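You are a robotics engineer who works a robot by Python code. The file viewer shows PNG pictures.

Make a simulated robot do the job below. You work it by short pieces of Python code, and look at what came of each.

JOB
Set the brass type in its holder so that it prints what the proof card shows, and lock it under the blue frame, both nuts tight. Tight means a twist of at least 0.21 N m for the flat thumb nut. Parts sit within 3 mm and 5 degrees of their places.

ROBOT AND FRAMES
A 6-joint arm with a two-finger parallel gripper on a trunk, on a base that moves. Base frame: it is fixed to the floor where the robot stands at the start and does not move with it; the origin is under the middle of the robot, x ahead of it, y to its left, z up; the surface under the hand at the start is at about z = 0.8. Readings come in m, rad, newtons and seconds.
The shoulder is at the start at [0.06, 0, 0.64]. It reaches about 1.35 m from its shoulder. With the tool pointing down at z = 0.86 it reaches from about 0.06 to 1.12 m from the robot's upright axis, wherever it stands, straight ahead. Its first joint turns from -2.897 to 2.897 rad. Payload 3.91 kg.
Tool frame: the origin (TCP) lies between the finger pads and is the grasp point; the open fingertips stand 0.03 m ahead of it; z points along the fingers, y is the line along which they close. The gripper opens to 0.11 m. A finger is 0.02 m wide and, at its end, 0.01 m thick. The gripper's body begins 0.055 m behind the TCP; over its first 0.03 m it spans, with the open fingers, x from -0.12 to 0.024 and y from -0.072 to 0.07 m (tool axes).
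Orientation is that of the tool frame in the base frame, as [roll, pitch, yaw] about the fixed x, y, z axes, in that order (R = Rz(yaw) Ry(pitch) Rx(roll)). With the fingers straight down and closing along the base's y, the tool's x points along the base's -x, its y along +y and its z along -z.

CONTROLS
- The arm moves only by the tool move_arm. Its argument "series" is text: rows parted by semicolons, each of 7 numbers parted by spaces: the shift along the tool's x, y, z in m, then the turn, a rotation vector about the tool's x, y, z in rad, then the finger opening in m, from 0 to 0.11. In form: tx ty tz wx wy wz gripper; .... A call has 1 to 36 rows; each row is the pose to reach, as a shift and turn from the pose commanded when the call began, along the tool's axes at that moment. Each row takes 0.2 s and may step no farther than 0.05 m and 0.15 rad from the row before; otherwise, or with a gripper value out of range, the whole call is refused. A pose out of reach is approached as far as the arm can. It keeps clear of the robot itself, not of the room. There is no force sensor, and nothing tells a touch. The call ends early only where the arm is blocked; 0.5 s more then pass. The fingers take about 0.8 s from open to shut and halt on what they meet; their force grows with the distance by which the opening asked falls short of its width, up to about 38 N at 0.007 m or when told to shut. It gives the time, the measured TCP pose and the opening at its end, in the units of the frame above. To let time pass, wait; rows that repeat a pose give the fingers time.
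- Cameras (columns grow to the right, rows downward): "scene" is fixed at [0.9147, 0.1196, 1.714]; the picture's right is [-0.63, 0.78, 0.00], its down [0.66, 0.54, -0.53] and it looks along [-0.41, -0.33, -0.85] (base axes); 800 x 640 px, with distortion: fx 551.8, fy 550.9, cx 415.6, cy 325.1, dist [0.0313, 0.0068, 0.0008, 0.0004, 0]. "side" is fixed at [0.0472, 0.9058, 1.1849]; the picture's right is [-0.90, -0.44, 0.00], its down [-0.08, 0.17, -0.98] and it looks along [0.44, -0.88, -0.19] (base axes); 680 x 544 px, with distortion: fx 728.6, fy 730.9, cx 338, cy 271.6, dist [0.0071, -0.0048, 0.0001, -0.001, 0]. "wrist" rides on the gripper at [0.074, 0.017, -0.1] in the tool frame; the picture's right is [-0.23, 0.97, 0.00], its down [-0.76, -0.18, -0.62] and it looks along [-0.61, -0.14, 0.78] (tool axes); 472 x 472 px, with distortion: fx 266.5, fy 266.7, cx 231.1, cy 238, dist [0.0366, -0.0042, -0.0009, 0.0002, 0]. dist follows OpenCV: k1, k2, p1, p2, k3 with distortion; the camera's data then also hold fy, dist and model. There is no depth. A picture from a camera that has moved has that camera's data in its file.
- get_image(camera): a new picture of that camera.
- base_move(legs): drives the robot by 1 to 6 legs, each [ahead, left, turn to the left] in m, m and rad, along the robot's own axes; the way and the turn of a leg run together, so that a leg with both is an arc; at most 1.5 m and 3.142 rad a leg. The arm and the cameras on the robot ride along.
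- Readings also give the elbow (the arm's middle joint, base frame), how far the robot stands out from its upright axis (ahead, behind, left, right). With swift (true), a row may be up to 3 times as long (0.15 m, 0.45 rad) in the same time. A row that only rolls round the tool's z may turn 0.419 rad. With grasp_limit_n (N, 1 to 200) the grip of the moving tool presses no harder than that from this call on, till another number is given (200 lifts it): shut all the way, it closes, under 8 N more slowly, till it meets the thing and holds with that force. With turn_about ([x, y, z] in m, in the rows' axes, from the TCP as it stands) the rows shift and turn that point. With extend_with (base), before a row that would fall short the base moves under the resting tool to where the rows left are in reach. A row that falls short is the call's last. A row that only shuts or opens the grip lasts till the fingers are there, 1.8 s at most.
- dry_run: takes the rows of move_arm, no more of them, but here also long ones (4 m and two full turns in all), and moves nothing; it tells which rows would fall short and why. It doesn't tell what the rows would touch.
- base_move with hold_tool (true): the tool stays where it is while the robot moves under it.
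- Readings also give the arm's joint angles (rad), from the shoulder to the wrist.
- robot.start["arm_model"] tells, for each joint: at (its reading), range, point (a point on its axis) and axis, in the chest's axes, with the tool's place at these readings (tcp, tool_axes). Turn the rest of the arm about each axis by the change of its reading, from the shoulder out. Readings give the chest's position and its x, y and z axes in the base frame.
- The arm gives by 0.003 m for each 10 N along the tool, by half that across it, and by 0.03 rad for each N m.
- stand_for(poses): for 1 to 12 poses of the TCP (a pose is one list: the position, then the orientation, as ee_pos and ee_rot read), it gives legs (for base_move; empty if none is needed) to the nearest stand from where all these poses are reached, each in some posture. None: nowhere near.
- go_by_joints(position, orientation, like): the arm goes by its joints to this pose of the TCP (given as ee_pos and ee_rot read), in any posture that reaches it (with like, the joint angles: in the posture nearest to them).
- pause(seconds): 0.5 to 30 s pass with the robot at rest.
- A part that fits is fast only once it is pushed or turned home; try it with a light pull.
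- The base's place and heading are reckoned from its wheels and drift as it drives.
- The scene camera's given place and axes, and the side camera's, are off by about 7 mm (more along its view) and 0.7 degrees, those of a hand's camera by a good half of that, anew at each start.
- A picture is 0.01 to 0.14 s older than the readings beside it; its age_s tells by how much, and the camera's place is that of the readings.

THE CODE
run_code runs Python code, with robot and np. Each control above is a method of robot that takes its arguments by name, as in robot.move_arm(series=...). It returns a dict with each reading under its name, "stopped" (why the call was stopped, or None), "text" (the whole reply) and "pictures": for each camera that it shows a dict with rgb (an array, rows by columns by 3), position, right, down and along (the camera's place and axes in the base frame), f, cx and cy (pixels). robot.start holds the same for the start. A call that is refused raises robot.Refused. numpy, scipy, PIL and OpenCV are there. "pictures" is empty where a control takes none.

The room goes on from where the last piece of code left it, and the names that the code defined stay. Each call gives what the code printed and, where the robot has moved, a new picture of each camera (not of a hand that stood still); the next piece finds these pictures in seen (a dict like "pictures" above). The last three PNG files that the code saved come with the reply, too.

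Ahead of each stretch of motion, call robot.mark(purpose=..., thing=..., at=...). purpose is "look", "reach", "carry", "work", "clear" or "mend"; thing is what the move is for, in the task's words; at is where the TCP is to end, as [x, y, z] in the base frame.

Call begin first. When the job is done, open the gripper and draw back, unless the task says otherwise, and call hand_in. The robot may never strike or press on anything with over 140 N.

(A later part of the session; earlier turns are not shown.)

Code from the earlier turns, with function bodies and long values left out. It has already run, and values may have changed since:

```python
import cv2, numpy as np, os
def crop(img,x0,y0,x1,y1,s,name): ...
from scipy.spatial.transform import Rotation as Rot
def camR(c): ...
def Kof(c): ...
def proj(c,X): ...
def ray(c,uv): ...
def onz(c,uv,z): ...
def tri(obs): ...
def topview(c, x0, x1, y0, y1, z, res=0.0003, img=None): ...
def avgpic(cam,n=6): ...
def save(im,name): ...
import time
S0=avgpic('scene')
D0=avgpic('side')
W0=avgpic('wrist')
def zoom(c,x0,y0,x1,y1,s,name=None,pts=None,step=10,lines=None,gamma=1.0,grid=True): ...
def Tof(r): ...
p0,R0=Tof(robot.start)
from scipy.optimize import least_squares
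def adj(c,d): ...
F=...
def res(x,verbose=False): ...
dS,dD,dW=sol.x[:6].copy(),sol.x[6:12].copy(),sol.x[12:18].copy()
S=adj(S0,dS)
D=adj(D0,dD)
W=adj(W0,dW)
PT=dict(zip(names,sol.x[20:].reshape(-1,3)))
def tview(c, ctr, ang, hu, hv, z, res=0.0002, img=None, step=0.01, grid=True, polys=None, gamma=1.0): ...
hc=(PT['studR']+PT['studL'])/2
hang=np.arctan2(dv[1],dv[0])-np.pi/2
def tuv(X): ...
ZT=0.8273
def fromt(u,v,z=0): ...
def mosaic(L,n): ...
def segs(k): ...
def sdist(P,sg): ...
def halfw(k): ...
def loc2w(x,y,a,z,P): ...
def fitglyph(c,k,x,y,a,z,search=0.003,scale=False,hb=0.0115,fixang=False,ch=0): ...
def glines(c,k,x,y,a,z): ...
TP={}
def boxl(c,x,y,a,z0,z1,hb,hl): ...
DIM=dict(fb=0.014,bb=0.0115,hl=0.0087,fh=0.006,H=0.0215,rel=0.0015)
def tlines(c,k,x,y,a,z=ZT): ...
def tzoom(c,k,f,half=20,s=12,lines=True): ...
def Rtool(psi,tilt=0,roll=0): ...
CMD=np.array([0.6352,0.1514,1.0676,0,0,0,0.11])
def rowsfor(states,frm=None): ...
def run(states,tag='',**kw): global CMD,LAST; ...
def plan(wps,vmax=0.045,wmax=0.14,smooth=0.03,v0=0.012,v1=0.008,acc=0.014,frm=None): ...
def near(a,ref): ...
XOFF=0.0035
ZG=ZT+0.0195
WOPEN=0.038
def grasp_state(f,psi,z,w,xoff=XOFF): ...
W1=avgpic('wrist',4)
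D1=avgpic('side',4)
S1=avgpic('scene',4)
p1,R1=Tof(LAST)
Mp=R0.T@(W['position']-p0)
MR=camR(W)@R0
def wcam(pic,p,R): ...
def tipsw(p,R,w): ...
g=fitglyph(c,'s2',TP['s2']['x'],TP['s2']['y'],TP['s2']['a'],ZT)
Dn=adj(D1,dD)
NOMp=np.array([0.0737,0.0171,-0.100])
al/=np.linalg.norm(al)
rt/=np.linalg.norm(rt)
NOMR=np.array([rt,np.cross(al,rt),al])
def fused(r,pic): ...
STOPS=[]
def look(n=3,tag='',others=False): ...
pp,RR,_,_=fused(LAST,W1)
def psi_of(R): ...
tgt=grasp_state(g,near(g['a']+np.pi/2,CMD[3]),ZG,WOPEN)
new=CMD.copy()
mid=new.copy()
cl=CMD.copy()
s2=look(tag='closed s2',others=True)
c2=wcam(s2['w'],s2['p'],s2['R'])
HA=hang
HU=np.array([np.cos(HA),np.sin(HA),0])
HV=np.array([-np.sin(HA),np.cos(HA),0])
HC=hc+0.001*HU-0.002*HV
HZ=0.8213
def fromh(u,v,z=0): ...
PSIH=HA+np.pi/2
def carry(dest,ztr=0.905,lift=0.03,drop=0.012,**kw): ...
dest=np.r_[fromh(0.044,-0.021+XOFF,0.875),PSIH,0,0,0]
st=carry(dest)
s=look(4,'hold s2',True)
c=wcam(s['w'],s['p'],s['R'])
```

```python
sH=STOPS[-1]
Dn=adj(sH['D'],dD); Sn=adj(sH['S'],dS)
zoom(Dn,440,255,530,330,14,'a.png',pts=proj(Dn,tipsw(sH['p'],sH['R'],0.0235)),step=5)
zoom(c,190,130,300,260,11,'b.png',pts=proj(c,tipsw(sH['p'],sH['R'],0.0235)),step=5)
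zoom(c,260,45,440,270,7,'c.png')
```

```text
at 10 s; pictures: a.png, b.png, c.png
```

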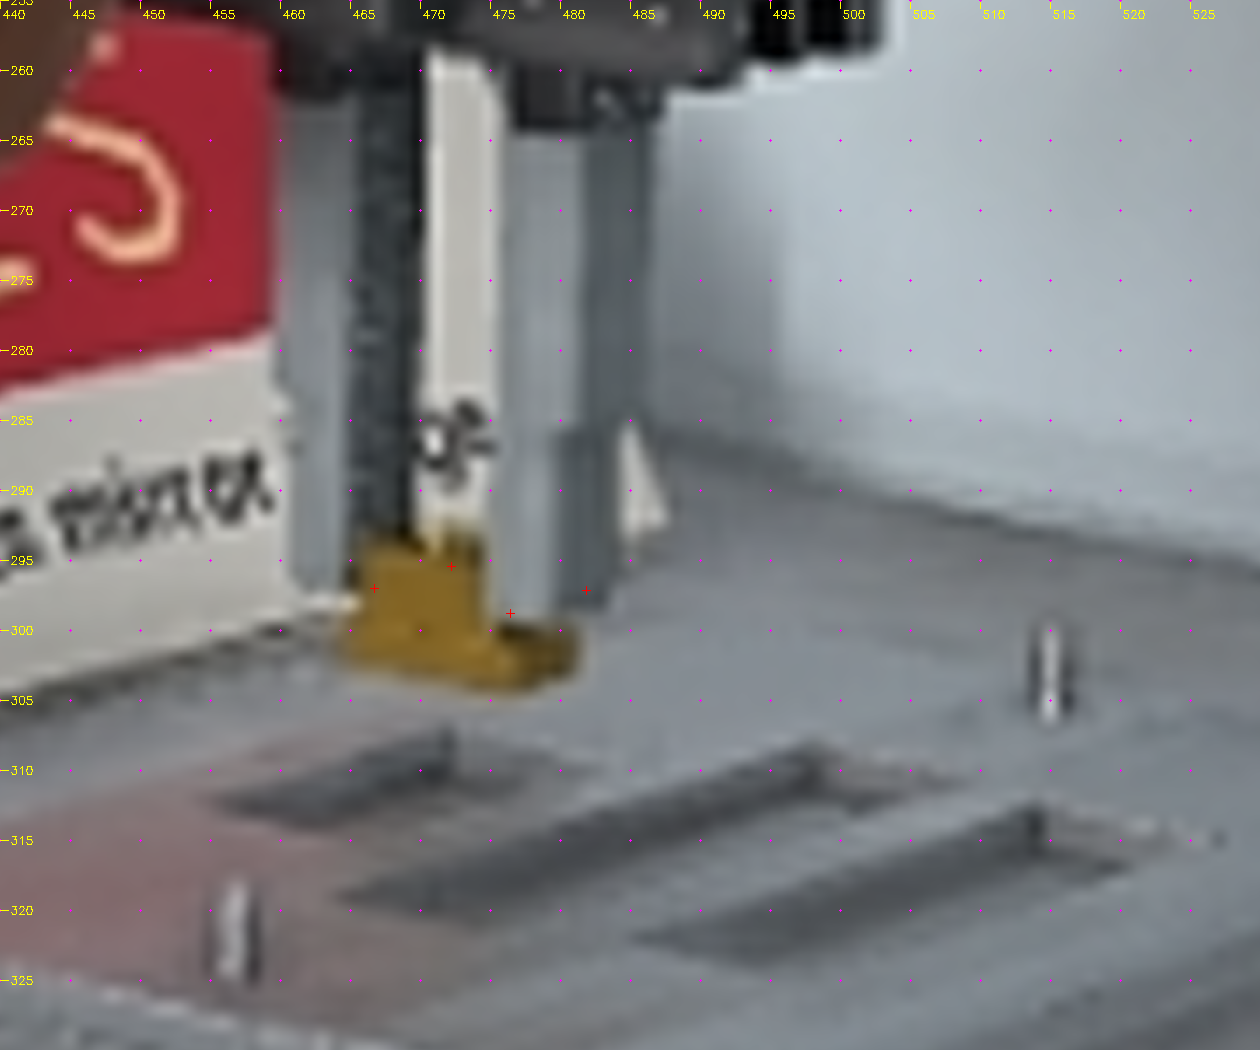

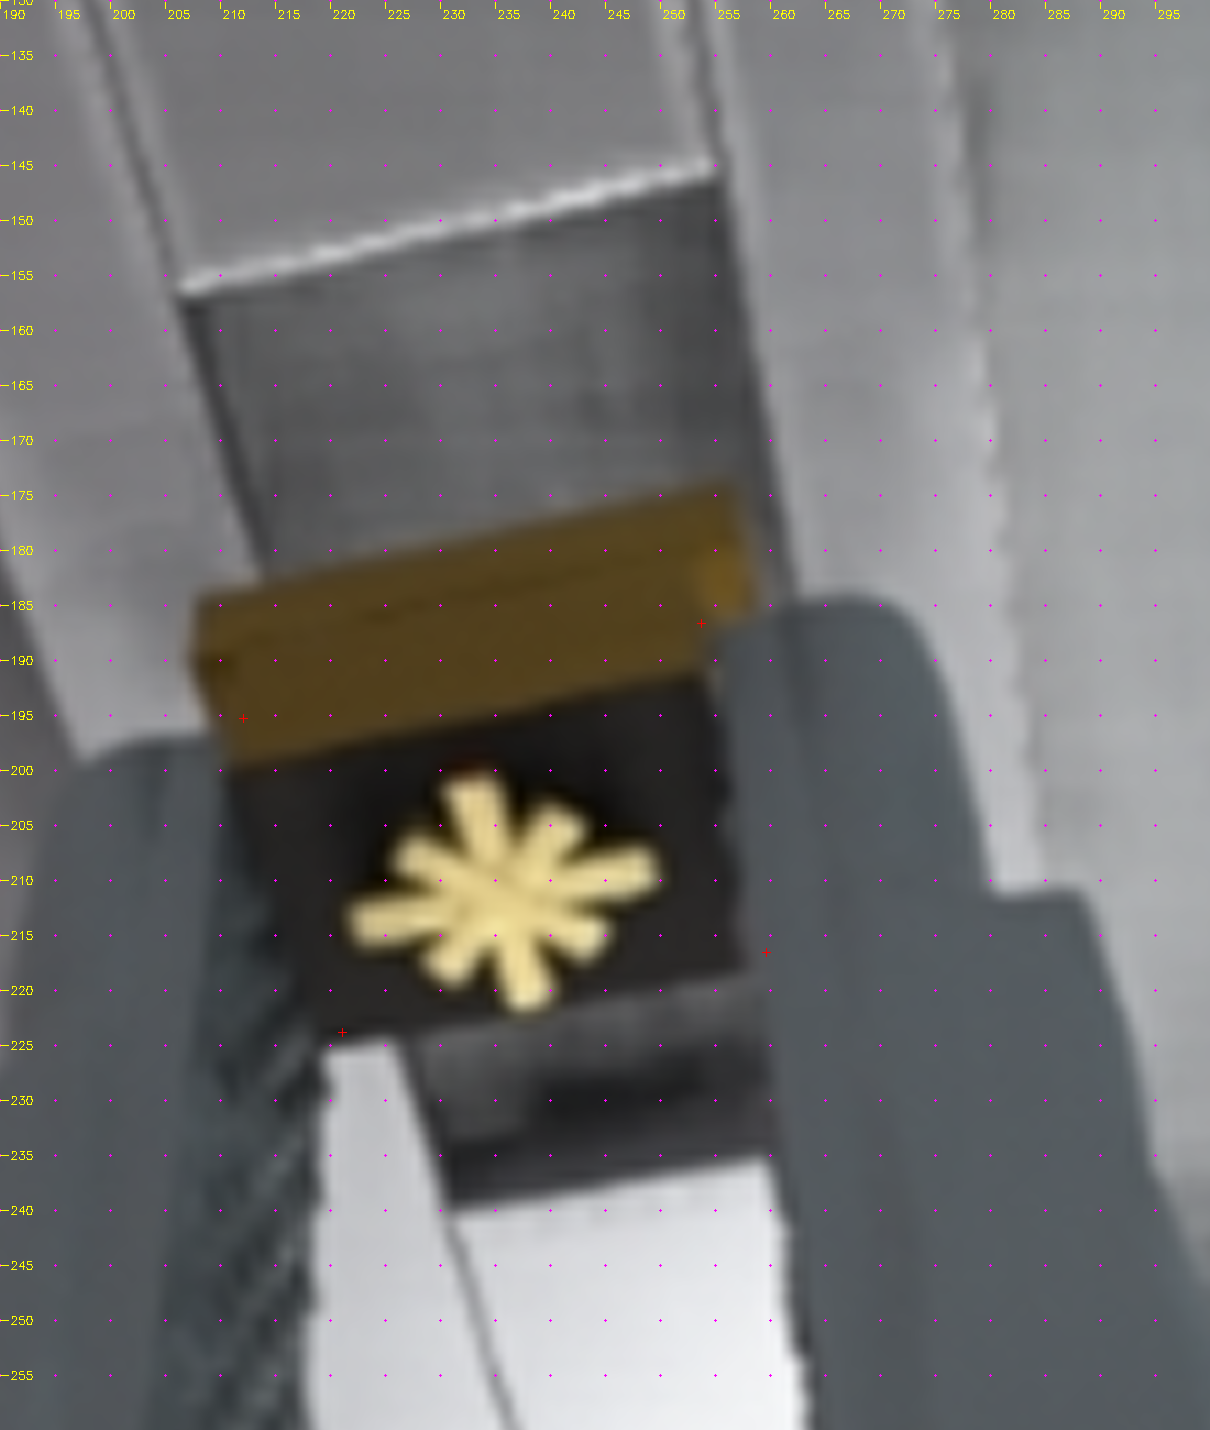

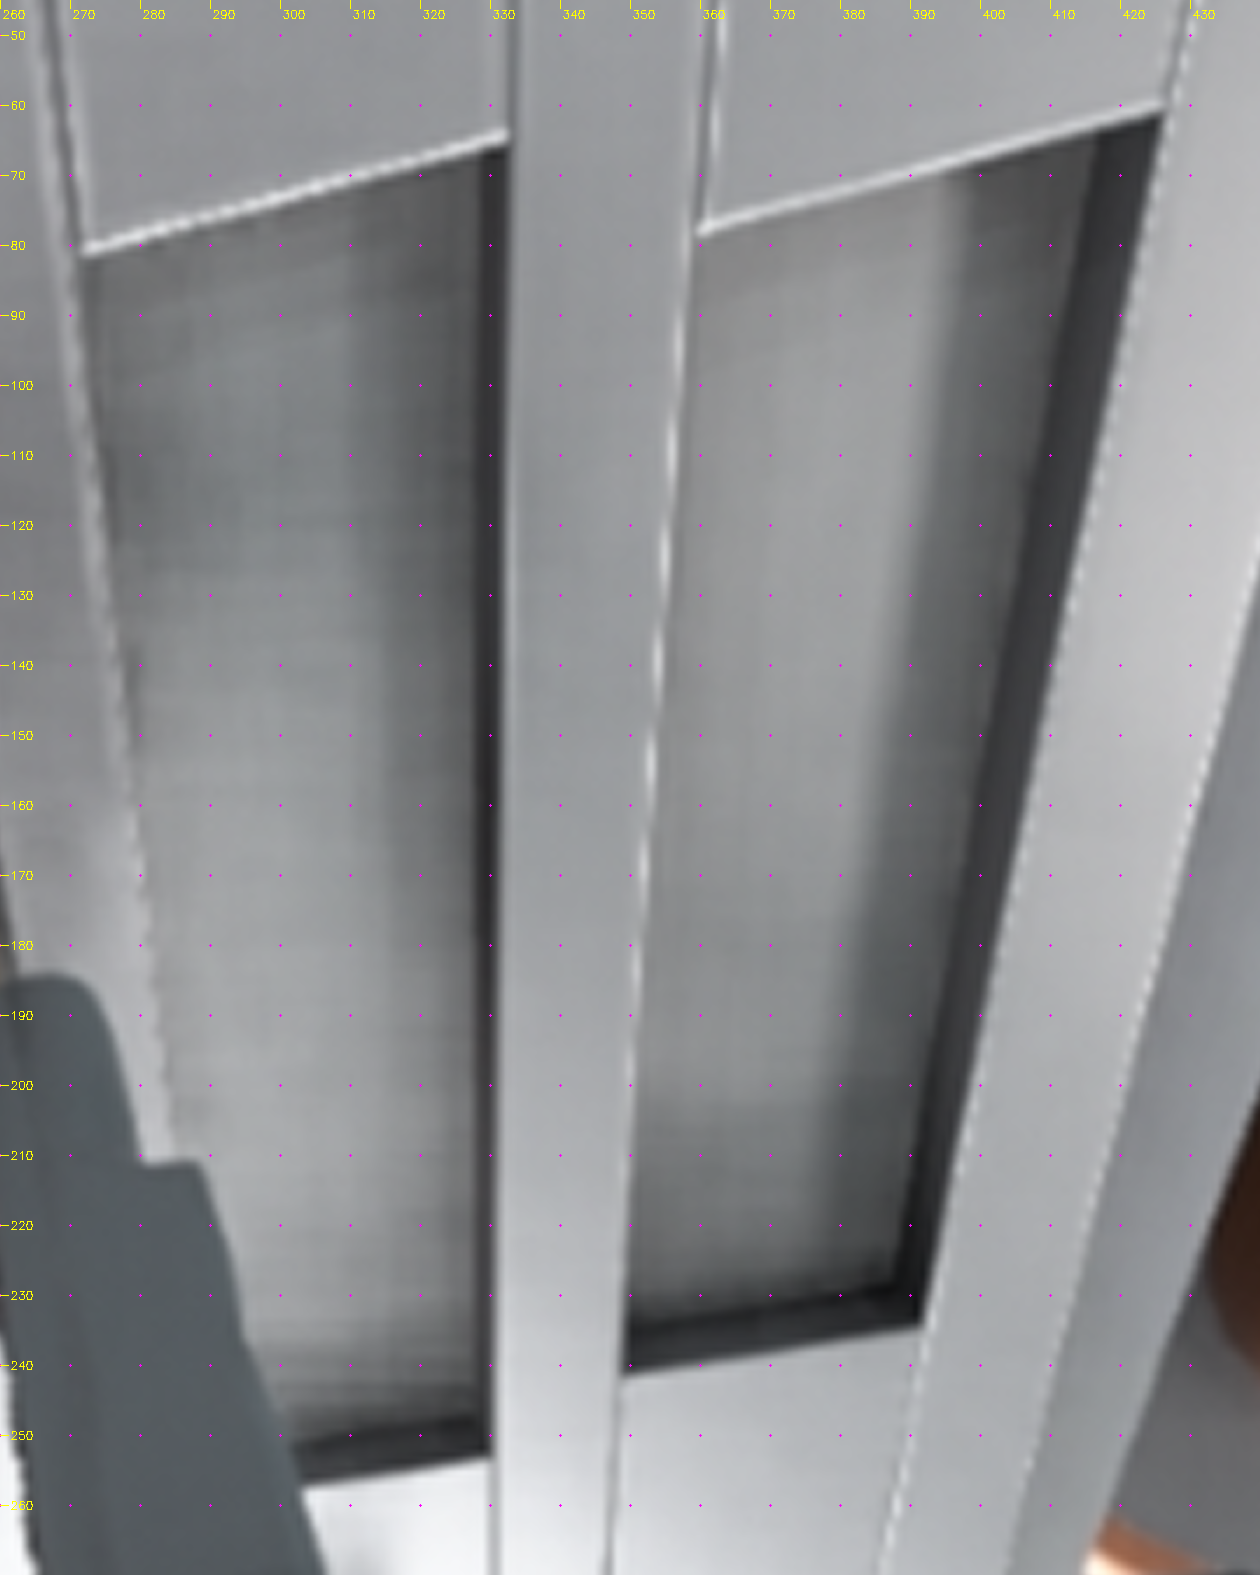

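```python
def occluded(c,uv,w):
    # wrist picture: fingers and hand body
    return uv[1]>318-0.12*(uv[0]-100)-18 or uv[0]<14 or uv[0]>458 or uv[1]<14
OBS=[]  # (camera key or stop index, landmark, uv, sigma)
for n in F:
    if n.startswith('pk') or n in('hFL','hNL','hNR','studR','studL','O','star1','star2','Vtip','Tfoot'): continue
    for k,v in F[n].items(): OBS.append((k if k!='W' else 0,n,np.array(v,float),0.6))
LM={n:PT[n].copy() for n in set(o[1] for o in OBS)}
for k,f in TP.items():
    LM['g'+k]=np.array([f['x'],f['y'],ZT])
    g=fitglyph(S,k,f['x'],f['y'],f['a'],ZT,search=0) if k!='s2' else None
    if g: OBS.append(('S','g'+k,proj(S,[g['x'],g['y'],ZT])[0],0.25))
OBS+=[('D','gs1',np.array([198.5,346.0]),0.5),('D','gs2',np.array([232,388.7]),0.5),('D','gO',np.array([288,363.5]),0.5)]
def addglyphobs(i,keys,thr=0.93):
    s=STOPS[i]; c=wcam(s['w'],s['p'],s['R'])
    for k in keys:
        f=TP[k]; X=np.array([f['x'],f['y'],ZT])
        if (X-c['position'])@c['along']<0.05: continue
        uv=proj(c,X)[0]
        if occluded(c,uv,s['width']): continue
        g=fitglyph(c,k,f['x'],f['y'],f['a'],ZT,search=0.002)
        if g and g['ncc']>thr:
            OBS.append((i,'g'+k,proj(c,[g['x'],g['y'],ZT])[0],0.25)); print(i,k,'%.2f'%g['ncc'],end='; ')
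for i in range(3): addglyphobs(i,list(TP))
addglyphobs(3,['R','T'])
HOBS=[] # (cam, (row,su,sv), uv, sigma)
iH=len(STOPS)-1
for key,uv in {(0,1,-1):(206.2,157.0),(0,-1,-1):(255.6,146.3),(0,1,1):(230.6,240.0),(1,1,-1):(271.2,82.0),(1,-1,-1):(332.6,65.4),(1,-1,1):(330.4,253.0),(2,1,-1):(359,79),(2,-1,-1):(426.4,61),(2,1,1):(348.8,241.5),(2,-1,1):(391.7,234.2)}.items(): HOBS.append((iH,key,np.array(uv),0.4))
for key,uv in {(0,1,-1):(311.3,231.8),(0,-1,-1):(323.8,225.3),(0,-1,1):(338.7,245.7),(0,1,1):(326.2,252),(1,1,-1):(322.7,214),(1,-1,-1):(335,208),(1,-1,1):(364.2,246.3),(1,1,1):(352,252.7),(2,1,-1):(343,208.7),(2,-1,-1):(355,202.7),(2,-1,1):(380.2,234.5),(2,1,1):(368.3,240.7),('o',1,-1):(285.3,207.5),('o',-1,-1):(345,180.3),('o',1,1):(341.5,285.3),('o',-1,1):(404,253.5),('s',0,-1):(319.5,196),('s',0,1):(368.8,260)}.items(): HOBS.append(('S',key,np.array(uv),0.5))
for key,uv in {(0,1,1):(454.5,312.3),(0,1,-1):(472,307.2),(1,1,1):(463.5,319),(1,1,-1):(498.2,307.8),(2,1,1):(485,322),(2,1,-1):(514,312.2),('o',1,1):(420.5,319.5),('o',-1,1):(483.5,334.5),('o',-1,-1):(551,310.5),('s',0,-1):(515,299.7),('s',0,1):(457,318)}.items(): HOBS.append(('D',key,np.array(uv),0.5))
# fingertip corners: (cam, stop, sx, sy, outer, uv, sigma)
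TOBS=[('W',0,1,-1,0,(140,210.5),.6),('W',0,-1,-1,0,(154,236),.6),('W',0,1,1,0,(336.3,169.5),.6),('W',0,-1,1,0,(336.3,202),.6),
('W',1,1,-1,0,(199.3,198.6),.6),('W',1,-1,-1,0,(208.8,224.5),.6),('W',1,1,1,0,(268,183.5),.6),
('D',0,1,-1,0,(224.5,240.3),.5),('D',0,-1,-1,0,(213,239.8),.7),('D',0,1,1,0,(172,252.3),.5),('D',0,1,1,1,(167,253.2),.7),('S',0,-1,-1,0,(540.5,451),1.5),('S',0,-1,1,0,(623.5,510),1.5),
('D',1,1,1,1,(229.8,384.9),.5),('D',1,-1,1,1,(216.5,384.3),.5),('D',1,1,-1,0,(240.3,373.5),.5),
('D',3,1,1,1,(231.8,400.3),.5),('D',3,-1,1,1,(218.7,399.8),.5),
('D',iH,-1,1,1,(479.5,299.5),.5),('D',iH,1,1,1,(483.5,298),.6),('D',iH,-1,-1,0,(464.5,297.5),.6),('D',iH,-1,-1,1,(460.7,296.7),.6)]
HP=np.array([HC[0],HC[1],HZ,HA,0.0435,0.030,0.066,0.127,0.109,0.146,0.25,0.21,0.013])
def hlocal(hp,key):
    r,su,sv=key
    if r=='o': return np.array([su*hp[9]/2,sv*hp[10]/2,0])
    if r=='s': return np.array([0,sv*hp[11]/2,hp[12]])
    return np.array([(1-r)*hp[4]+su*hp[5]/2,sv*hp[6+r]/2,0])
def hpt(hp,key): return loc2w(hp[0],hp[1],hp[3],hp[2],hlocal(hp,key))[0]
Mp0,MR0=NOMp.copy(),NOMR.copy()
def BA(verbose=True):
    global dS,dD,Mp,MR,HP,LM,S,D,PAD,POSE
    ln=sorted(LM); used=sorted(set([o[0] for o in OBS+HOBS if not isinstance(o[0],str)]+[t[1] for t in TOBS]))
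    dm=np.r_[Mp-Mp0,Rot.from_matrix(MR.T@MR0).as_rotvec()]
    x0=np.r_[dS,dD,dm,HP,[0.0098,0.03,0.0005,0.009],np.zeros(6*len(used)),np.concatenate([LM[n] for n in ln])]
    def unpack(x):
        mp=Mp0+x[12:15]; mR=MR0@Rot.from_rotvec(x[15:18]).as_matrix().T
        poses={i:(STOPS[i]['p']+x[35+6*j:38+6*j],Rot.from_rotvec(x[38+6*j:41+6*j]).as_matrix()@STOPS[i]['R']) for j,i in enumerate(used)}
        cams={'S':adj(S0,x[:6]),'D':adj(D0,x[6:12])}
        for i,(p,R) in poses.items():
            o=dict(W0); o['position']=p+R@mp; o['right'],o['down'],o['along']=mR@R.T; cams[i]=o
        return mp,mR,poses,cams,x[18:31],x[31:35],dict(zip(ln,x[35+6*len(used):].reshape(-1,3)))
    def rs(x,vb=False):
        mp,mR,poses,cams,hp,pad,lm=unpack(x); by={}
        for k,n,uv,sg in OBS: by.setdefault(k,[]).append((lm[n],uv,sg,n))
        for k,key,uv,sg in HOBS: by.setdefault(k,[]).append((hpt(hp,key),uv,sg,key))
        for k,i,sx,sy,ou,uv,sg in TOBS:
            p,R=poses[i]; by.setdefault(i if k=='W' else k,[]).append((p+R@[sx*pad[0],sy*(STOPS[i]['width']/2+pad[2]+ou*pad[3]),pad[1]],uv,sg,('tip',i,sx,sy,ou)))
        r=[]
        for k,L in by.items():
            e=proj(cams[k],np.array([l[0] for l in L]))-np.array([l[1] for l in L]); sg=np.array([l[2] for l in L]); r.append((e/sg[:,None]).ravel())
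            if vb: print(k,'rms %.2f'%np.sqrt((e**2).mean()),[(l[3],ee.round(1).tolist()) for l,ee in zip(L,e) if np.abs(ee).max()>1.8*l[2]])
        r+=[x[0:3]/0.008,x[3:6]/0.009,x[6:9]/0.008,x[9:12]/0.009,x[12:15]/0.004,x[15:18]/0.005,(pad-[0.01,0.03,0,0.01])/[0.001,0.0005,0.0006,0.002]]
        r.append((x[35:35+6*len(used)].reshape(-1,6)/[.0007,.0007,.0007,.0015,.0015,.0015]).ravel())
        for g in [('nutA','nutB'),[n for n in ln if n[0]=='g' and n!='gtab'],('fhF','fhN','fcNL','fcFL','fcNR')]:
            z=np.array([lm[a][2] for a in g]); r.append((z-z.mean())/0.0002)
        return np.concatenate(r)
    so=least_squares(rs,x0,loss='soft_l1',x_scale=1e-3,max_nfev=25); x=so.x
    Mp,MR,POSE,cams,HP,PAD,LM=unpack(x); dS,dD=x[:6].copy(),x[6:12].copy(); S,D=cams['S'],cams['D']
    J=so.jac; sd=np.sqrt(np.diag(np.linalg.inv(J.T@J)))
    if verbose:
        rs(x,True); print('dS,dD,dM',(x[:18].reshape(3,6)*1e3).round(1),'sd M',(sd[12:18]*1e3).round(2)); print('HP',HP.round(4),'sd',(sd[18:31]*1e3).round(2)); print('pad',(PAD*1e3).round(2)); print('poses',(x[35:35+6*len(used)].reshape(-1,6)*1e3).round(1)); print('ZT',LM['gO'][2],'nut',LM['nutA'],'frame',LM['fhF'],'tab',LM['tabc'])
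t=time.time(); BA(); print(time.time()-t)
```

```text
0 F 0.97; 0 A 0.96; 0 Em 0.96; 0 V 0.96; 0 T 0.98; 0 O 0.96; 0 R 0.98; 0 En 0.98; 0 s2 0.99; 1 T 0.99; 1 R 0.98; 1 s2 0.98; 2 T 0.98; 2 R 0.98; 2 s2 0.97; 3 R 0.97; 3 T 0.98; S rms 0.30 []
D rms 0.31 []
0 rms 0.19 []
1 rms 0.39 [(('tip', 1, -1, -1, 0), [0.0, 1.1])]
2 rms 0.04 []
3 rms 0.03 []
4 rms 0.19 []
dS,dD,dM [[ 5.6  4.1 -3.2 -4.9 -3.8  5.3]
 [-3.8  7.7  1.4  0.3 -1.1  2.4]
 [ 6.7 -0.6 -2.2  6.6  0.3  3.1]] sd M [0.48 0.41 0.77 2.19 2.35 1.94]
HP [ 0.4112 -0.5006  0.82   -0.3098  0.0438  0.0305  0.0667  0.1277  0.1095
  0.1471  0.2509  0.2122  0.012 ] sd [0.7  0.76 0.97 2.32 0.19 0.2  0.46 0.54 0.48 1.05 1.41 2.32 1.05]
pad [ 9.76 30.02  0.61  9.7 ]
poses [[-0.4  0.  -0.1 -0.7  0.  -0.7]
 [-0.7  0.1  0.2  0.   0.1 -0.5]
 [ 0.3 -0.3 -0.3  0.2  0.1  0.3]
 [ 0.7 -0.   0.5  0.2  0.1  0. ]
 [ 0.   0.1 -0.2  0.2 -0.   0.6]]
ZT 0.8255854915143422 nut [ 0.77839826 -0.17090342  0.8128484 ] frame [ 0.73105974 -0.27798453  0.8215738 ] tab [0.5738985  0.22399784 0.79952974]
14.061055898666382
at 10 s; pictures: none, as the robot has not moved
```

```python
ZT=LM['gO'][2]
def camof(i):
    p,R=POSE[i] if i in POSE else (STOPS[i]['p'],STOPS[i]['R']); return wcam(STOPS[i]['w'],p,R)
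for k in TP:
    X=LM['g'+k]; 
    g=fitglyph(S,k,X[0],X[1],TP[k]['a'],ZT,search=0) if k!='s2' else TP[k]
    TP[k]=dict(x=X[0],y=X[1],a=(g['a']+TP[k]['a'])/2,z=ZT)
lab=[(1,'R',dict(top=[(106.3,121.7),(146,150.3),(163,125.3),(121,93.7)],fb=[(127,82.7),(172,119.7)],ft=[(123.5,85),(171,122.5),(156,146)])),
(1,'T',dict(top=[(75.5,220.7),(110.8,232),(115.3,212.7),(78.5,200.3)],fb=[(85.5,185),(128.3,200.5)],ft=[(81,189.5),(126.5,204.5),(122,223)])),
(1,'s2',dict(top=[(218,203.7),(254.7,196.3),(250,171),(211,179.3)],fb=[(209.2,167),(252.5,158)],ft=[(208.3,171.5),(253.6,162),(258,186.3)])),
(2,'s2',dict(top=[(220.3,225.5),(262,217),(256.3,189.7),(211,199)],fb=[(209.5,183.7),(258,173)],ft=[(208,188.5),(259.7,178.2),(264.5,205)]))]
fits=[fitglyph(camof(i),k,TP[k]['x'],TP[k]['y'],TP[k]['a'],ZT,search=0,scale=True) for i,k,_ in lab]; print([round(f['sc'],3) for f in fits])
def rs(d):
    r=[]
    for (i,k,L),f in zip(lab,fits):
        for nm,hb,hl,z in(('top',d[0],d[1],ZT-d[2]),('ft',d[3],d[4],ZT-d[5]),('fb',d[3],d[4],ZT-d[6])):
            P=proj(camof(i),loc2w(f['x'],f['y'],f['a'],z,np.array([[a*hb,b*hl] for a in(1,-1) for b in (1,-1)])))
            for uv in L[nm]:
                j=np.argmin(np.linalg.norm(P-uv,axis=1)); r+=list(P[j]-uv)
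    return np.array(r)
so=least_squares(rs,[0.012,0.0088,0.0015,0.0145,0.0088,0.0137,0.0207],x_scale=1e-3); print((so.x*1e3).round(2),np.sqrt((so.fun**2).mean()))
DIM.update(bb=so.x[0],rel=so.x[2],fb=so.x[3],hl=so.x[4],H=so.x[6],fh=so.x[6]-so.x[5])
L=[tzoom(camof(i),k,f,36,10,l)[:719,:719] for l in (1,) for (i,k,_),f in zip(lab,fits)]
save(mosaic(L,2),'a.png')
# held type
zin=POSE[3][0][2]-ZT; print('glyph top ahead of TCP',zin)
for i in (3,4):
    p,R=POSE[i]; c=camof(i); X=p+R@[0.0035,0,zin]
    f=fitglyph(c,'s',X[0],X[1],psi_of(R)-np.pi/2,X[2],scale=True,hb=0.010)
    print(i,(R.T@([f['x'],f['y'],f['z']]-p)*1e3).round(2),np.degrees(f['a']-psi_of(R)+np.pi/2),f['sc'],f['ncc'])
c=camof(4)
print('pocket floor depth',[ (z,proj(c,hpt(HP,(2,1,1))-[0,0,z]).round(1),proj(c,hpt(HP,(2,-1,1))-[0,0,z]).round(1),proj(c,hpt(HP,(2,-1,-1))-[0,0,z]).round(1)) for z in (0.005,0.006,0.007)])
```

```text
[np.float64(1.0), np.float64(1.017), np.float64(0.988), np.float64(0.992)]
[11.96  8.89  2.15 14.78  8.8  14.67 20.96] 0.46936871875782166
glyph top ahead of TCP 0.02068453386004232
3 [ 2.66 -0.08 20.68] 0.26481782982242613 0.9982226783502562 0.9527215657266547
4 [ 2.36 -0.12 20.68] 0.4437449490088356 0.9834238470846295 0.943184671286351
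pocket floor depth [(0.005, array([[346.5, 237.3]]), array([[388.9, 230.3]]), array([[420.4,  60. ]])), (0.006, array([[346.1, 236.5]]), array([[388.2, 229.5]]), array([[419.3,  59.8]])), (0.007, array([[345.6, 235.7]]), array([[387.6, 228.7]]), array([[418.2,  59.6]]))]
at 10 s; pictures: a.png
```

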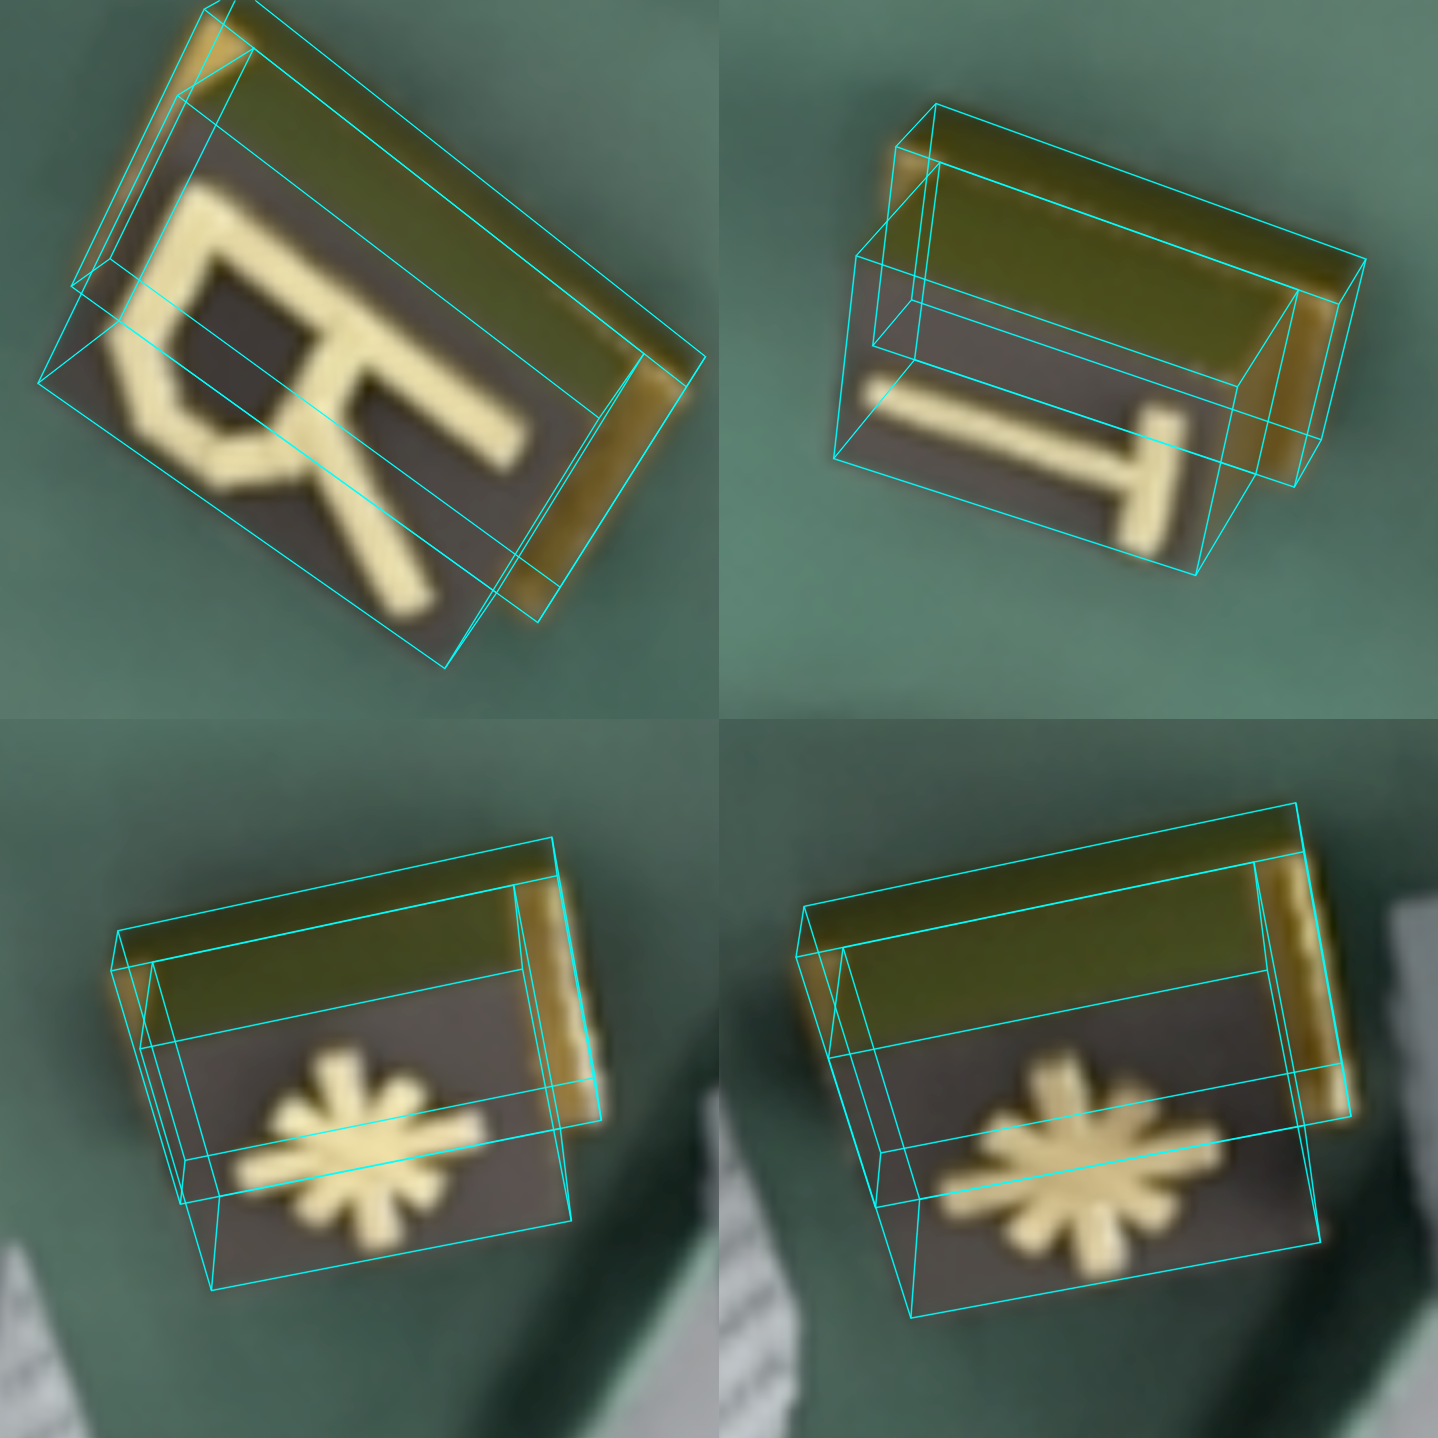

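```python
def sethold():
    global HA,HU,HV,HC,HZ,PSIH
    HA=HP[3]; HU=np.array([np.cos(HA),np.sin(HA),0]);HV=np.array([-np.sin(HA),np.cos(HA),0]); HC=np.array([HP[0],HP[1],0]); HZ=HP[2]; PSIH=HA+np.pi/2
sethold()
def toh(X): X=np.atleast_2d(X)-HC; return np.c_[X@HU,X@HV,X[:,2]]
def pockets(hp): return [np.array([hpt(hp,(r,a,b)) for a,b in((1,1),(1,-1),(-1,-1),(-1,1))]) for r in range(3)]
c=camof(4)
save(tview(c,fromh(0.01,-0.035),HA,0.075,0.07,HZ,0.0001,polys=pockets(HP),step=0.005),'a.png')
def sample(c,X,img=None):
    uv=proj(c,X.reshape(-1,3)).astype(np.float32)
    im=(c['rgb'].astype(np.float32).mean(2) if img is None else img)
    return cv2.remap(im,uv[:,0].reshape(X.shape[:-1]),uv[:,1].reshape(X.shape[:-1]),cv2.INTER_CUBIC)
def hgrid(us,vs,z=None): return HC+us[:,None,None]*HU+vs[None,:,None]*HV+np.array([0,0,HZ if z is None else z])
import matplotlib; matplotlib.use('Agg'); import matplotlib.pyplot as plt
```

```text
Traceback (most recent call last):
  File "code21", line 15, in <module>
    import matplotlib; matplotlib.use('Agg'); import matplotlib.pyplot as plt
    ^^^^^^^^^^^^^^^^^
ModuleNotFoundError: No module named 'matplotlib'
at 10 s; pictures: a.png
```

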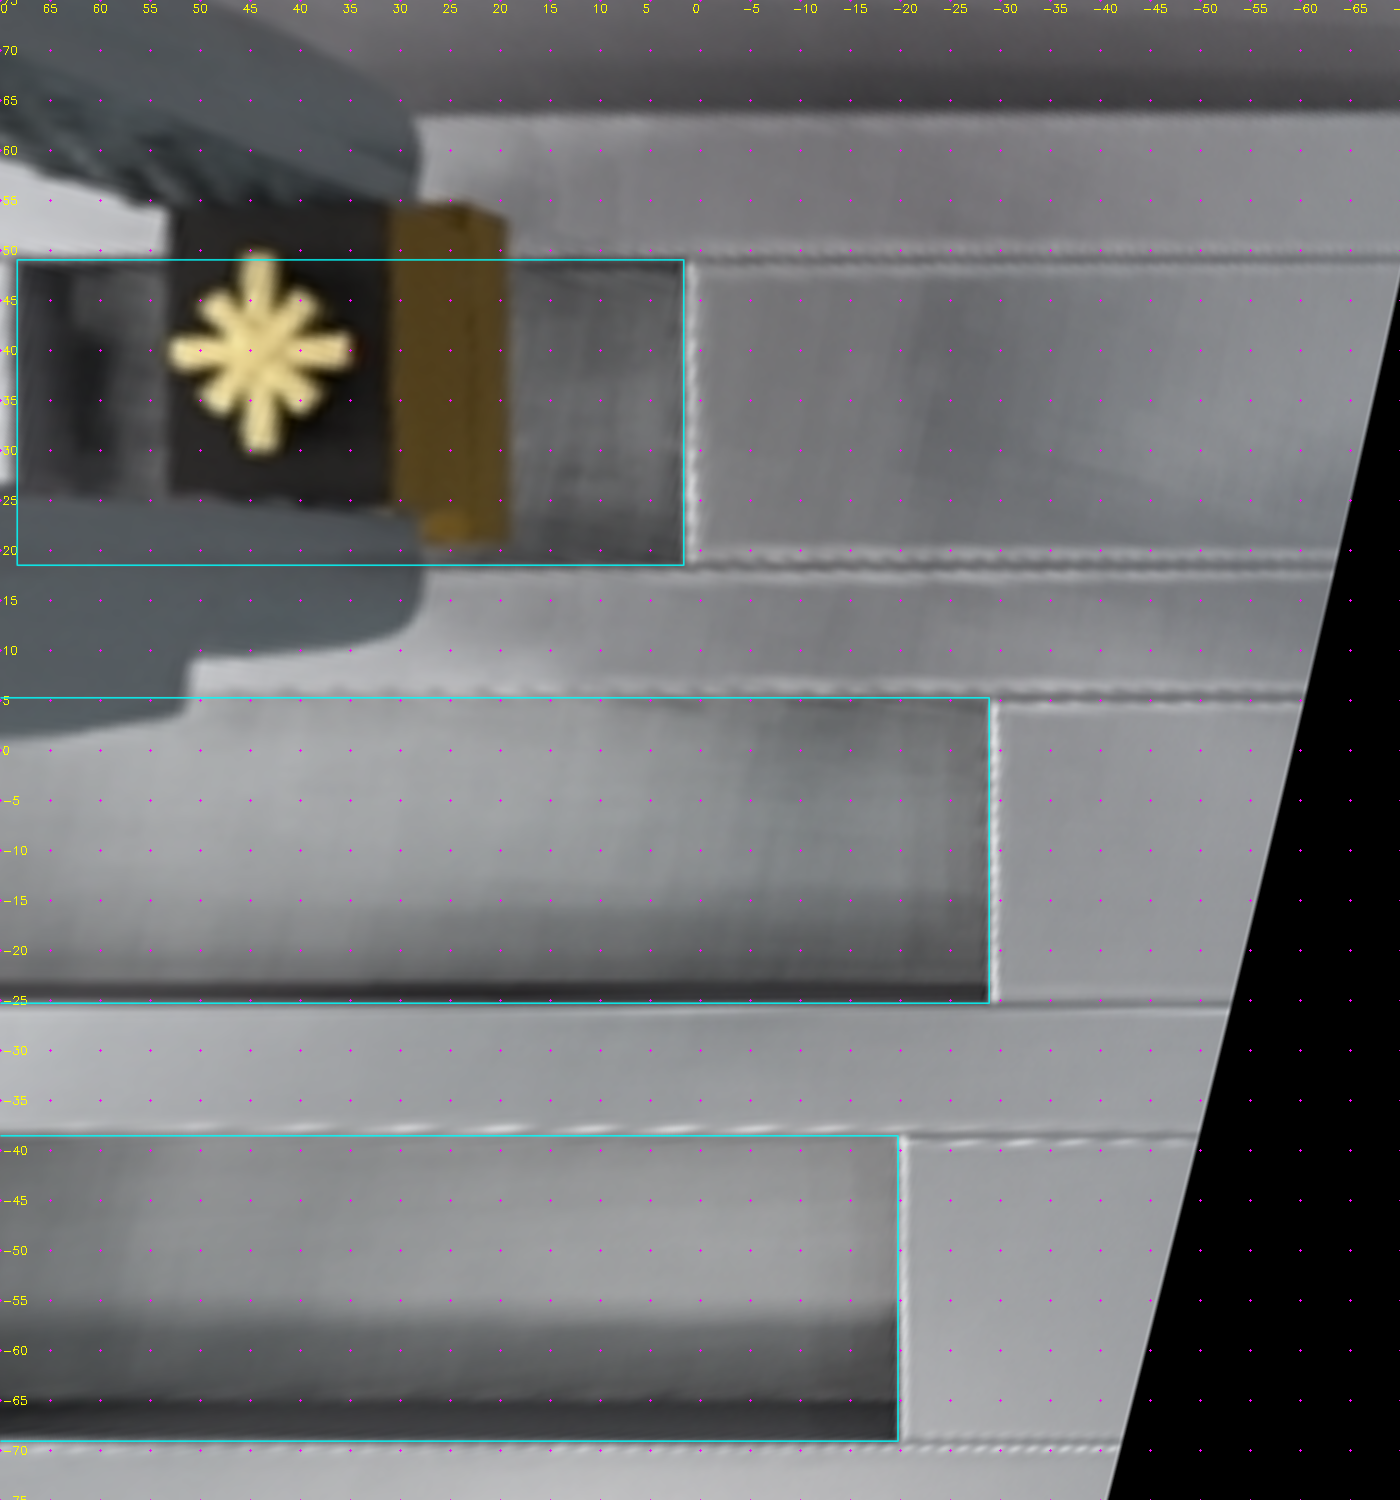

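```python
from scipy.ndimage import gaussian_filter1d
PLACED={}  # key -> (u,v) in holder frame
PDEP=0.0068
def hull(mask,c,X,grow=3):
    Y=(X-c['position'])@c['along']
    if Y.min()<0.02: return
    h=cv2.convexHull(np.clip(proj(c,X),-2000,2000).astype(np.int32)); cv2.fillConvexPoly(mask,h,1); cv2.polylines(mask,[h],True,1,2*grow)
def boxpts(xs,ys,zs): return np.array([[x,y,z] for x in xs for y in ys for z in zs])
def occmask(c,p,R,w,held=None):
    m=np.zeros((472,472),np.uint8)
    cv2.fillPoly(m,[np.array([(0,320),(45,312),(440,262),(472,285),(472,472),(0,472)])],1)
    for s in(-1,1):
        hull(m,c,p+boxpts((-.011,.011),(s*w/2,s*(w/2+.011)),(0.03,0))@R.T)
        hull(m,c,p+boxpts((-.012,.012),(s*w/2,s*(w/2+.017)),(0.005,-0.05))@R.T)
    if held is not None: hull(m,c,p+boxpts((-.014,.004+halfw(held)+.002),(-.015,.015),(0.018,0.043))@R.T)
    for k,(u,v) in PLACED.items():
        X=fromh(u,v); hw=halfw(k)
        hull(m,c,loc2w(X[0],X[1],HA,HZ,boxpts((-.0125,.0125),(-hw-.001,hw+.001),(0,0.0145))),2)
    for sv in(-1,1):
        X=hpt(HP,('s',0,sv)); hull(m,c,X+boxpts((-.005,.005),(-.005,.005),(-0.012,0.002)))
    return m
def peak(y,x):
    j=int(np.argmax(y))
    if j==0 or j==len(y)-1: return None
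    d=(y[j-1]-y[j+1])/(2*(y[j-1]-2*y[j]+y[j+1])); return x[j]+d*(x[1]-x[0]),y[j]
def locate(s,held=None,show=None,p=None,R=None,verbose=True,zsig=0.001):
    p0_,R0_=s['p'],s['R']; p=p0_.copy() if p is None else p; R=R0_.copy() if R is None else R
    gray=s['w']['rgb'].astype(np.float32).mean(2); q=np.r_[p-p0_,Rot.from_matrix(R@R0_.T).as_rotvec()]
    for it,rng in enumerate((0.0026,0.0013,0.001)):
        c=wcam(s['w'],p,R); m=occmask(c,p,R,s['width'],held); ob=[]
        off=np.arange(-0.0045,0.00451,0.0001); sel=abs(off)<=rng
        def free(X):
            uv=proj(c,X.reshape(-1,3)); 
            if ((X.reshape(-1,3)-c['position'])@c['along']).min()<0.03 or uv.min()<2 or uv.max()>469: return False
            return not m[uv[:,1].round().astype(int),uv[:,0].round().astype(int)].any()
        for r in range(3):
            for su in(1,-1):
                u0=(1-r)*HP[4]+su*HP[5]/2
                for sv in(1,-1):
                    for va in np.arange(HP[6+r]/2+0.003,0.112,0.010):
                        vs=sv*np.linspace(va,va+0.010,14); X=hgrid(u0+off,vs)
                        if not free(X[25:-25:10]): continue
                        pr=sample(c,X,gray).mean(1); pk=peak(gaussian_filter1d(pr,4,order=2)[sel],off[sel])
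                        if pk and pk[1]>0.12: ob.append(('u',u0,proj(c,fromh(u0+pk[0],vs.mean(),HZ))[0],1.0))
            for sv in(1,-1):
                v0=sv*HP[6+r]/2
                for ua in (-0.012,-0.004,0.004):
                    us=(1-r)*HP[4]+np.linspace(ua,ua+0.008,12); X=hgrid(us,v0+off)
                    if not free(X[:,25:-25:10]): continue
                    pr=sample(c,X,gray).mean(0)
                    if sv<0: pk=peak(-gaussian_filter1d(pr,4,order=2)[sel],off[sel]); vv=v0-0.0006; th=0.2
                    else: pk=peak(gaussian_filter1d(pr,4,order=1)[sel],off[sel]); vv=v0; th=1.0
                    if pk and pk[1]>th: ob.append(('v',vv,proj(c,fromh(us.mean(),v0+pk[0],HZ))[0],1.0))
        UV=np.array([o[2] for o in ob]); isu=np.array([o[0]=='u' for o in ob]); tv=np.array([o[1] for o in ob])
        def rs(q):
            cc=wcam(s['w'],p0_+q[:3],Rot.from_rotvec(q[3:]).as_matrix()@R0_); h=toh(onz(cc,UV,HZ))
            return np.r_[(np.where(isu,h[:,0],h[:,1])-tv)/0.00015,q[:3]/[0.002,0.002,zsig],q[3:]/[0.0015,0.0015,0.004]]
        so=least_squares(rs,q,x_scale=1e-3,loss='soft_l1'); q=so.x
        p=p0_+q[:3]; R=Rot.from_rotvec(q[3:]).as_matrix()@R0_
    e=so.fun[:-6]*0.15
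    if verbose: print('locate: nu %d nv %d rms u %.2f v %.2f; shift from reading mm'%(isu.sum(),(~isu).sum(),np.sqrt((e[isu]**2).mean()),np.sqrt((e[~isu]**2).mean()) if (~isu).any() else 0),(q*1e3).round(2),' true-cmd',((p-s['cmd'][:3])*1e3).round(2),'yaw %.1f'%((near(psi_of(R),s['cmd'][3])-s['cmd'][3])*1e3))
    s['pl'],s['Rl']=p,R; s['ob']=(isu,tv,e)
    if show:
        im=s['w']['rgb'].copy(); im[m>0]=(im[m>0]*0.6).astype(np.uint8); zoom(im,0,0,472,320,3,show,pts=UV,grid=False)
    return p,R
p,R=locate(STOPS[4],'s','a.png')
isu,tv,e=STOPS[4]['ob']
for t_ in sorted(set(tv[isu])): print('u',round(t_*1e3,1),e[isu&(tv==t_)].round(2))
for t_ in sorted(set(tv[~isu])): print('v',round(t_*1e3,1),e[~isu&(tv==t_)].round(2))
print(toh(p), POSE[4][0]-p)
```

```text
locate: nu 31 nv 13 rms u 0.11 v 0.11; shift from reading mm [-0.02  0.19 -0.28 -0.26  0.21  2.26]  true-cmd [-0.29 -2.58  1.68] yaw 4.1
u -59.1 [ 0.28  0.07  0.28 -0.04]
u -28.5 [0.06 0.1  0.06 0.03 0.1 ]
u -15.3 [-0.16 -0.22 -0.11 -0.03]
u 15.3 [0.06 0.09]
u 28.5 [-0.16 -0.11 -0.07 -0.03 -0.02  0.01]
u 59.1 [-0.06 -0.04 -0.1  -0.05 -0.09 -0.03  0.03  0.07  0.09  0.12]
v -64.5 [0.03 0.06 0.05]
v -55.4 [-0.16 -0.1  -0.09]
v -33.9 [-0.08 -0.1  -0.04]
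v 54.8 [0.   0.14 0.14]
v 63.9 [0.21]
[[ 0.04505162 -0.01125266  0.87668317]] [ 5.75947720e-05 -9.03028865e-05  4.24907184e-05]
at 10 s; pictures: a.png
```

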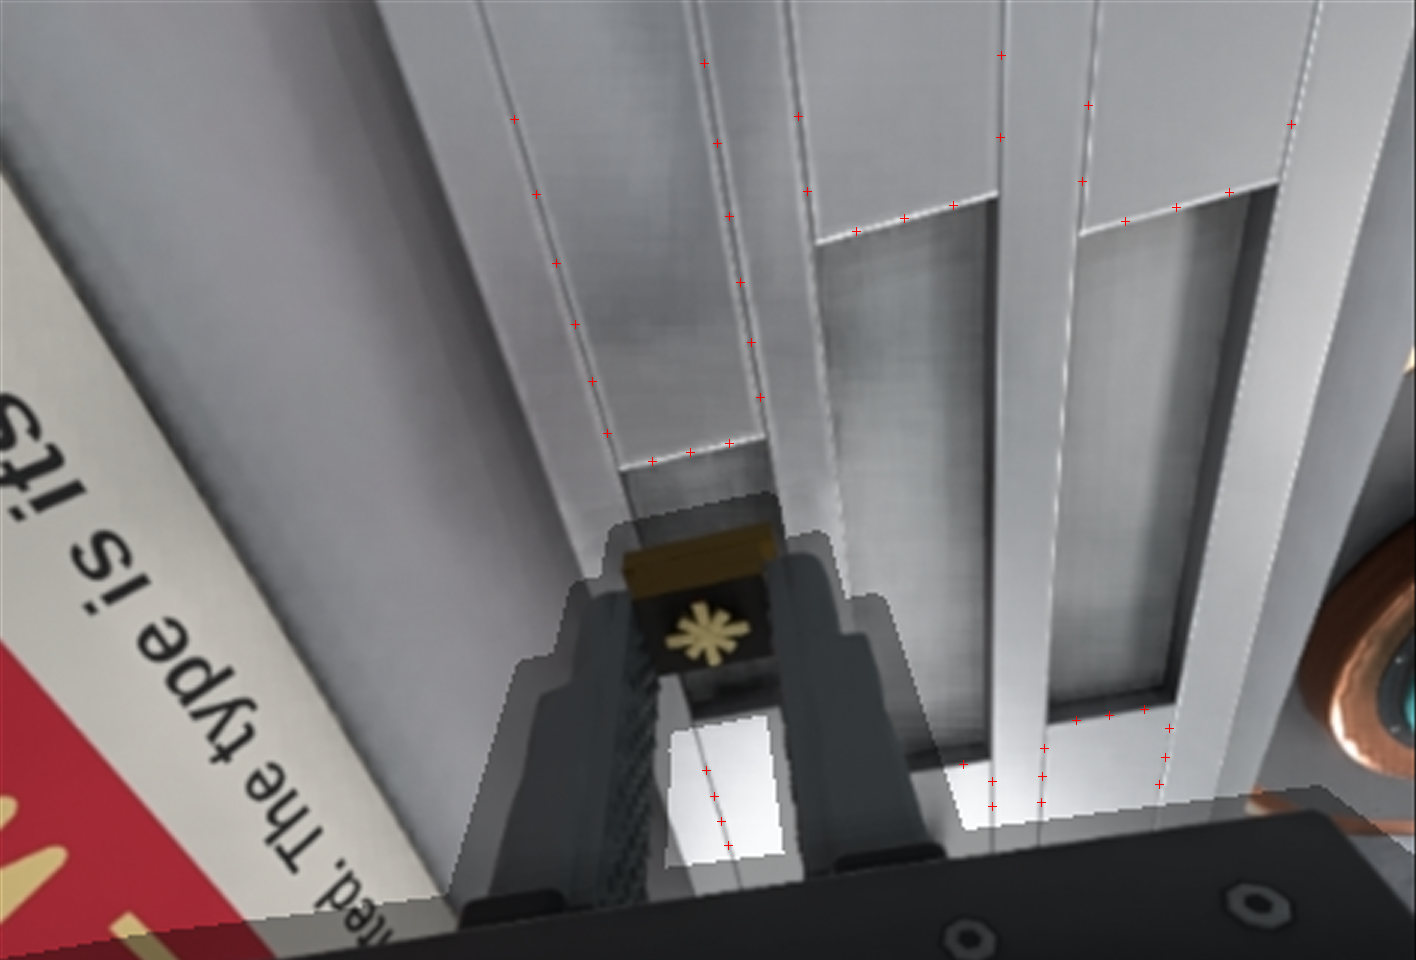

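```python
def inhand(s,k,zin,sign=1,verbose=True):
    # pose of the held type in a level copy of the tool frame (tool at origin, psi=0); sign=1: glyph-up = -tool y
    R=Rtool(0,s['cmd'][4]); p=np.zeros(3); c=wcam(s['w'],p,R); X=np.array([-s.get('xo',XOFF),0,-zin])
    f=fitglyph(c,k,X[0],X[1],-sign*np.pi/2,X[2],search=0.002,hb=0.0105)
    # near edges: body top and foot bottom
    rgb=s['w']['rgb'].astype(np.float32); br=rgb[:,:,0]-rgb[:,:,2]; out=[]
    off=np.arange(-0.003,0.00301,0.0001); sel=abs(off)<0.0016
    for dz,sg,hy in((DIM['rel'],-1,0.009),(DIM['H'],1,0.012)):
        pts=[]
        for y in np.linspace(-hy,hy,7):
            Xs=np.stack(np.broadcast_arrays((f['x']-halfw(k)+off)[:,None],(y+np.linspace(-0.001,0.001,5))[None],-zin-dz),-1)
            pk=peak(sg*gaussian_filter1d(sample(c,Xs,br).mean(1),4,order=1)[sel],off[sel])
            if pk and pk[1]>0.5: pts.append((y,f['x']+pk[0]))
        out.append(np.polyfit(*np.array(pts).T,1) if len(pts)>3 else [np.nan,np.nan])
    h=dict(x=-f['x'],y=f['y'],a=near(f['a']+sign*np.pi/2,0),zin=zin,xt=-out[0][1],xb=-out[1][1],at=-out[0][0],ab=-out[1][0])
    if verbose: print('in hand %s: glyph x %.2f y %.2f a %.2f ncc %.2f | x by top edge %.2f (a %.2f) by foot edge %.2f (a %.2f)'%(k,h['x']*1e3,h['y']*1e3,np.degrees(h['a']),f['ncc'],h['xt']*1e3,np.degrees(h['at']),h['xb']*1e3,np.degrees(h['ab'])))
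    return h
for i in (3,4): h=inhand(STOPS[i],'s',zin)
Y0=-0.0001; A0=np.radians(0.2)
def typepos(p,R,h):
    # centre of the foot's underside and yaw error against the holder
    X=p+R@[h['x'],Y0,h['zin']+DIM['H']]
    return toh(X)[0], near(psi_of(R)+A0-PSIH,0)
def aim(p,R,h,u,v,zfoot):
    q,da=typepos(p,R,h); n=CMD.copy(); n[:3]+=(u-q[0])*HU+(v-q[1])*HV; n[2]+=zfoot-q[2]; n[3]-=da
    return n
print(typepos(p,R,h))
n=aim(p,R,h,HP[4],-HP[6]/2+0.0089+0.0015,HZ+0.002); print(n-CMD)
mid=n.copy(); mid[2]+=0.004
run(plan([mid,n],smooth=0.006,v0=0.006,v1=0.003,acc=0.004),'low s2')
s=look(4,'low s2',True); p,R=locate(s,'s','a.png'); h=inhand(s,'s',zin); q,da=typepos(p,R,h); print((q*1e3).round(2),np.degrees(da))
c=wcam(s['w'],p,R); save(tview(c,fromh(HP[4],-0.02),HA,0.03,0.04,HZ,0.00007,polys=pockets(HP),step=0.005),'b.png')
```

```text
in hand s: glyph x 2.66 y -0.08 a 0.27 ncc 0.95 | x by top edge 2.79 (a 0.11) by foot edge 2.89 (a 0.31)
in hand s: glyph x 2.35 y -0.11 a 0.36 ncc 0.94 | x by top edge 2.57 (a 0.44) by foot edge 2.82 (a 0.47)
(array([ 0.04504416, -0.01362986,  0.83503633]), np.float64(0.010641512143100273))
[-0.00402089 -0.00847699 -0.01300558 -0.01064151  0.          0.
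  0.        ]
low s2 t=11.3 n=4 err mm [ 0.1 -1.2  0.9] mrad [2.7 5.  6.1] w 0.0235 q7 -2.20 
look low s2: fused-cmd [-0.7 -0.7  1. ] [2.8 5.1 4.5] cam-read [-1.7  1.   0.3] [ 0.2  0.1 -3.2]
locate: nu 27 nv 11 rms u 0.15 v 0.08; shift from reading mm [ 0.08 -0.17  0.42 -1.24  1.56  0.45]  true-cmd [-0.65 -0.91  1.47] yaw 5.0
in hand s: glyph x 2.36 y -0.11 a 0.43 ncc 0.94 | x by top edge 2.58 (a 0.46) by foot edge 2.64 (a 0.45)
[ 42.76 -21.45 821.82] 0.05127026004613873
at 11 s; pictures: scene, wrist, side, a.png, b.png
```

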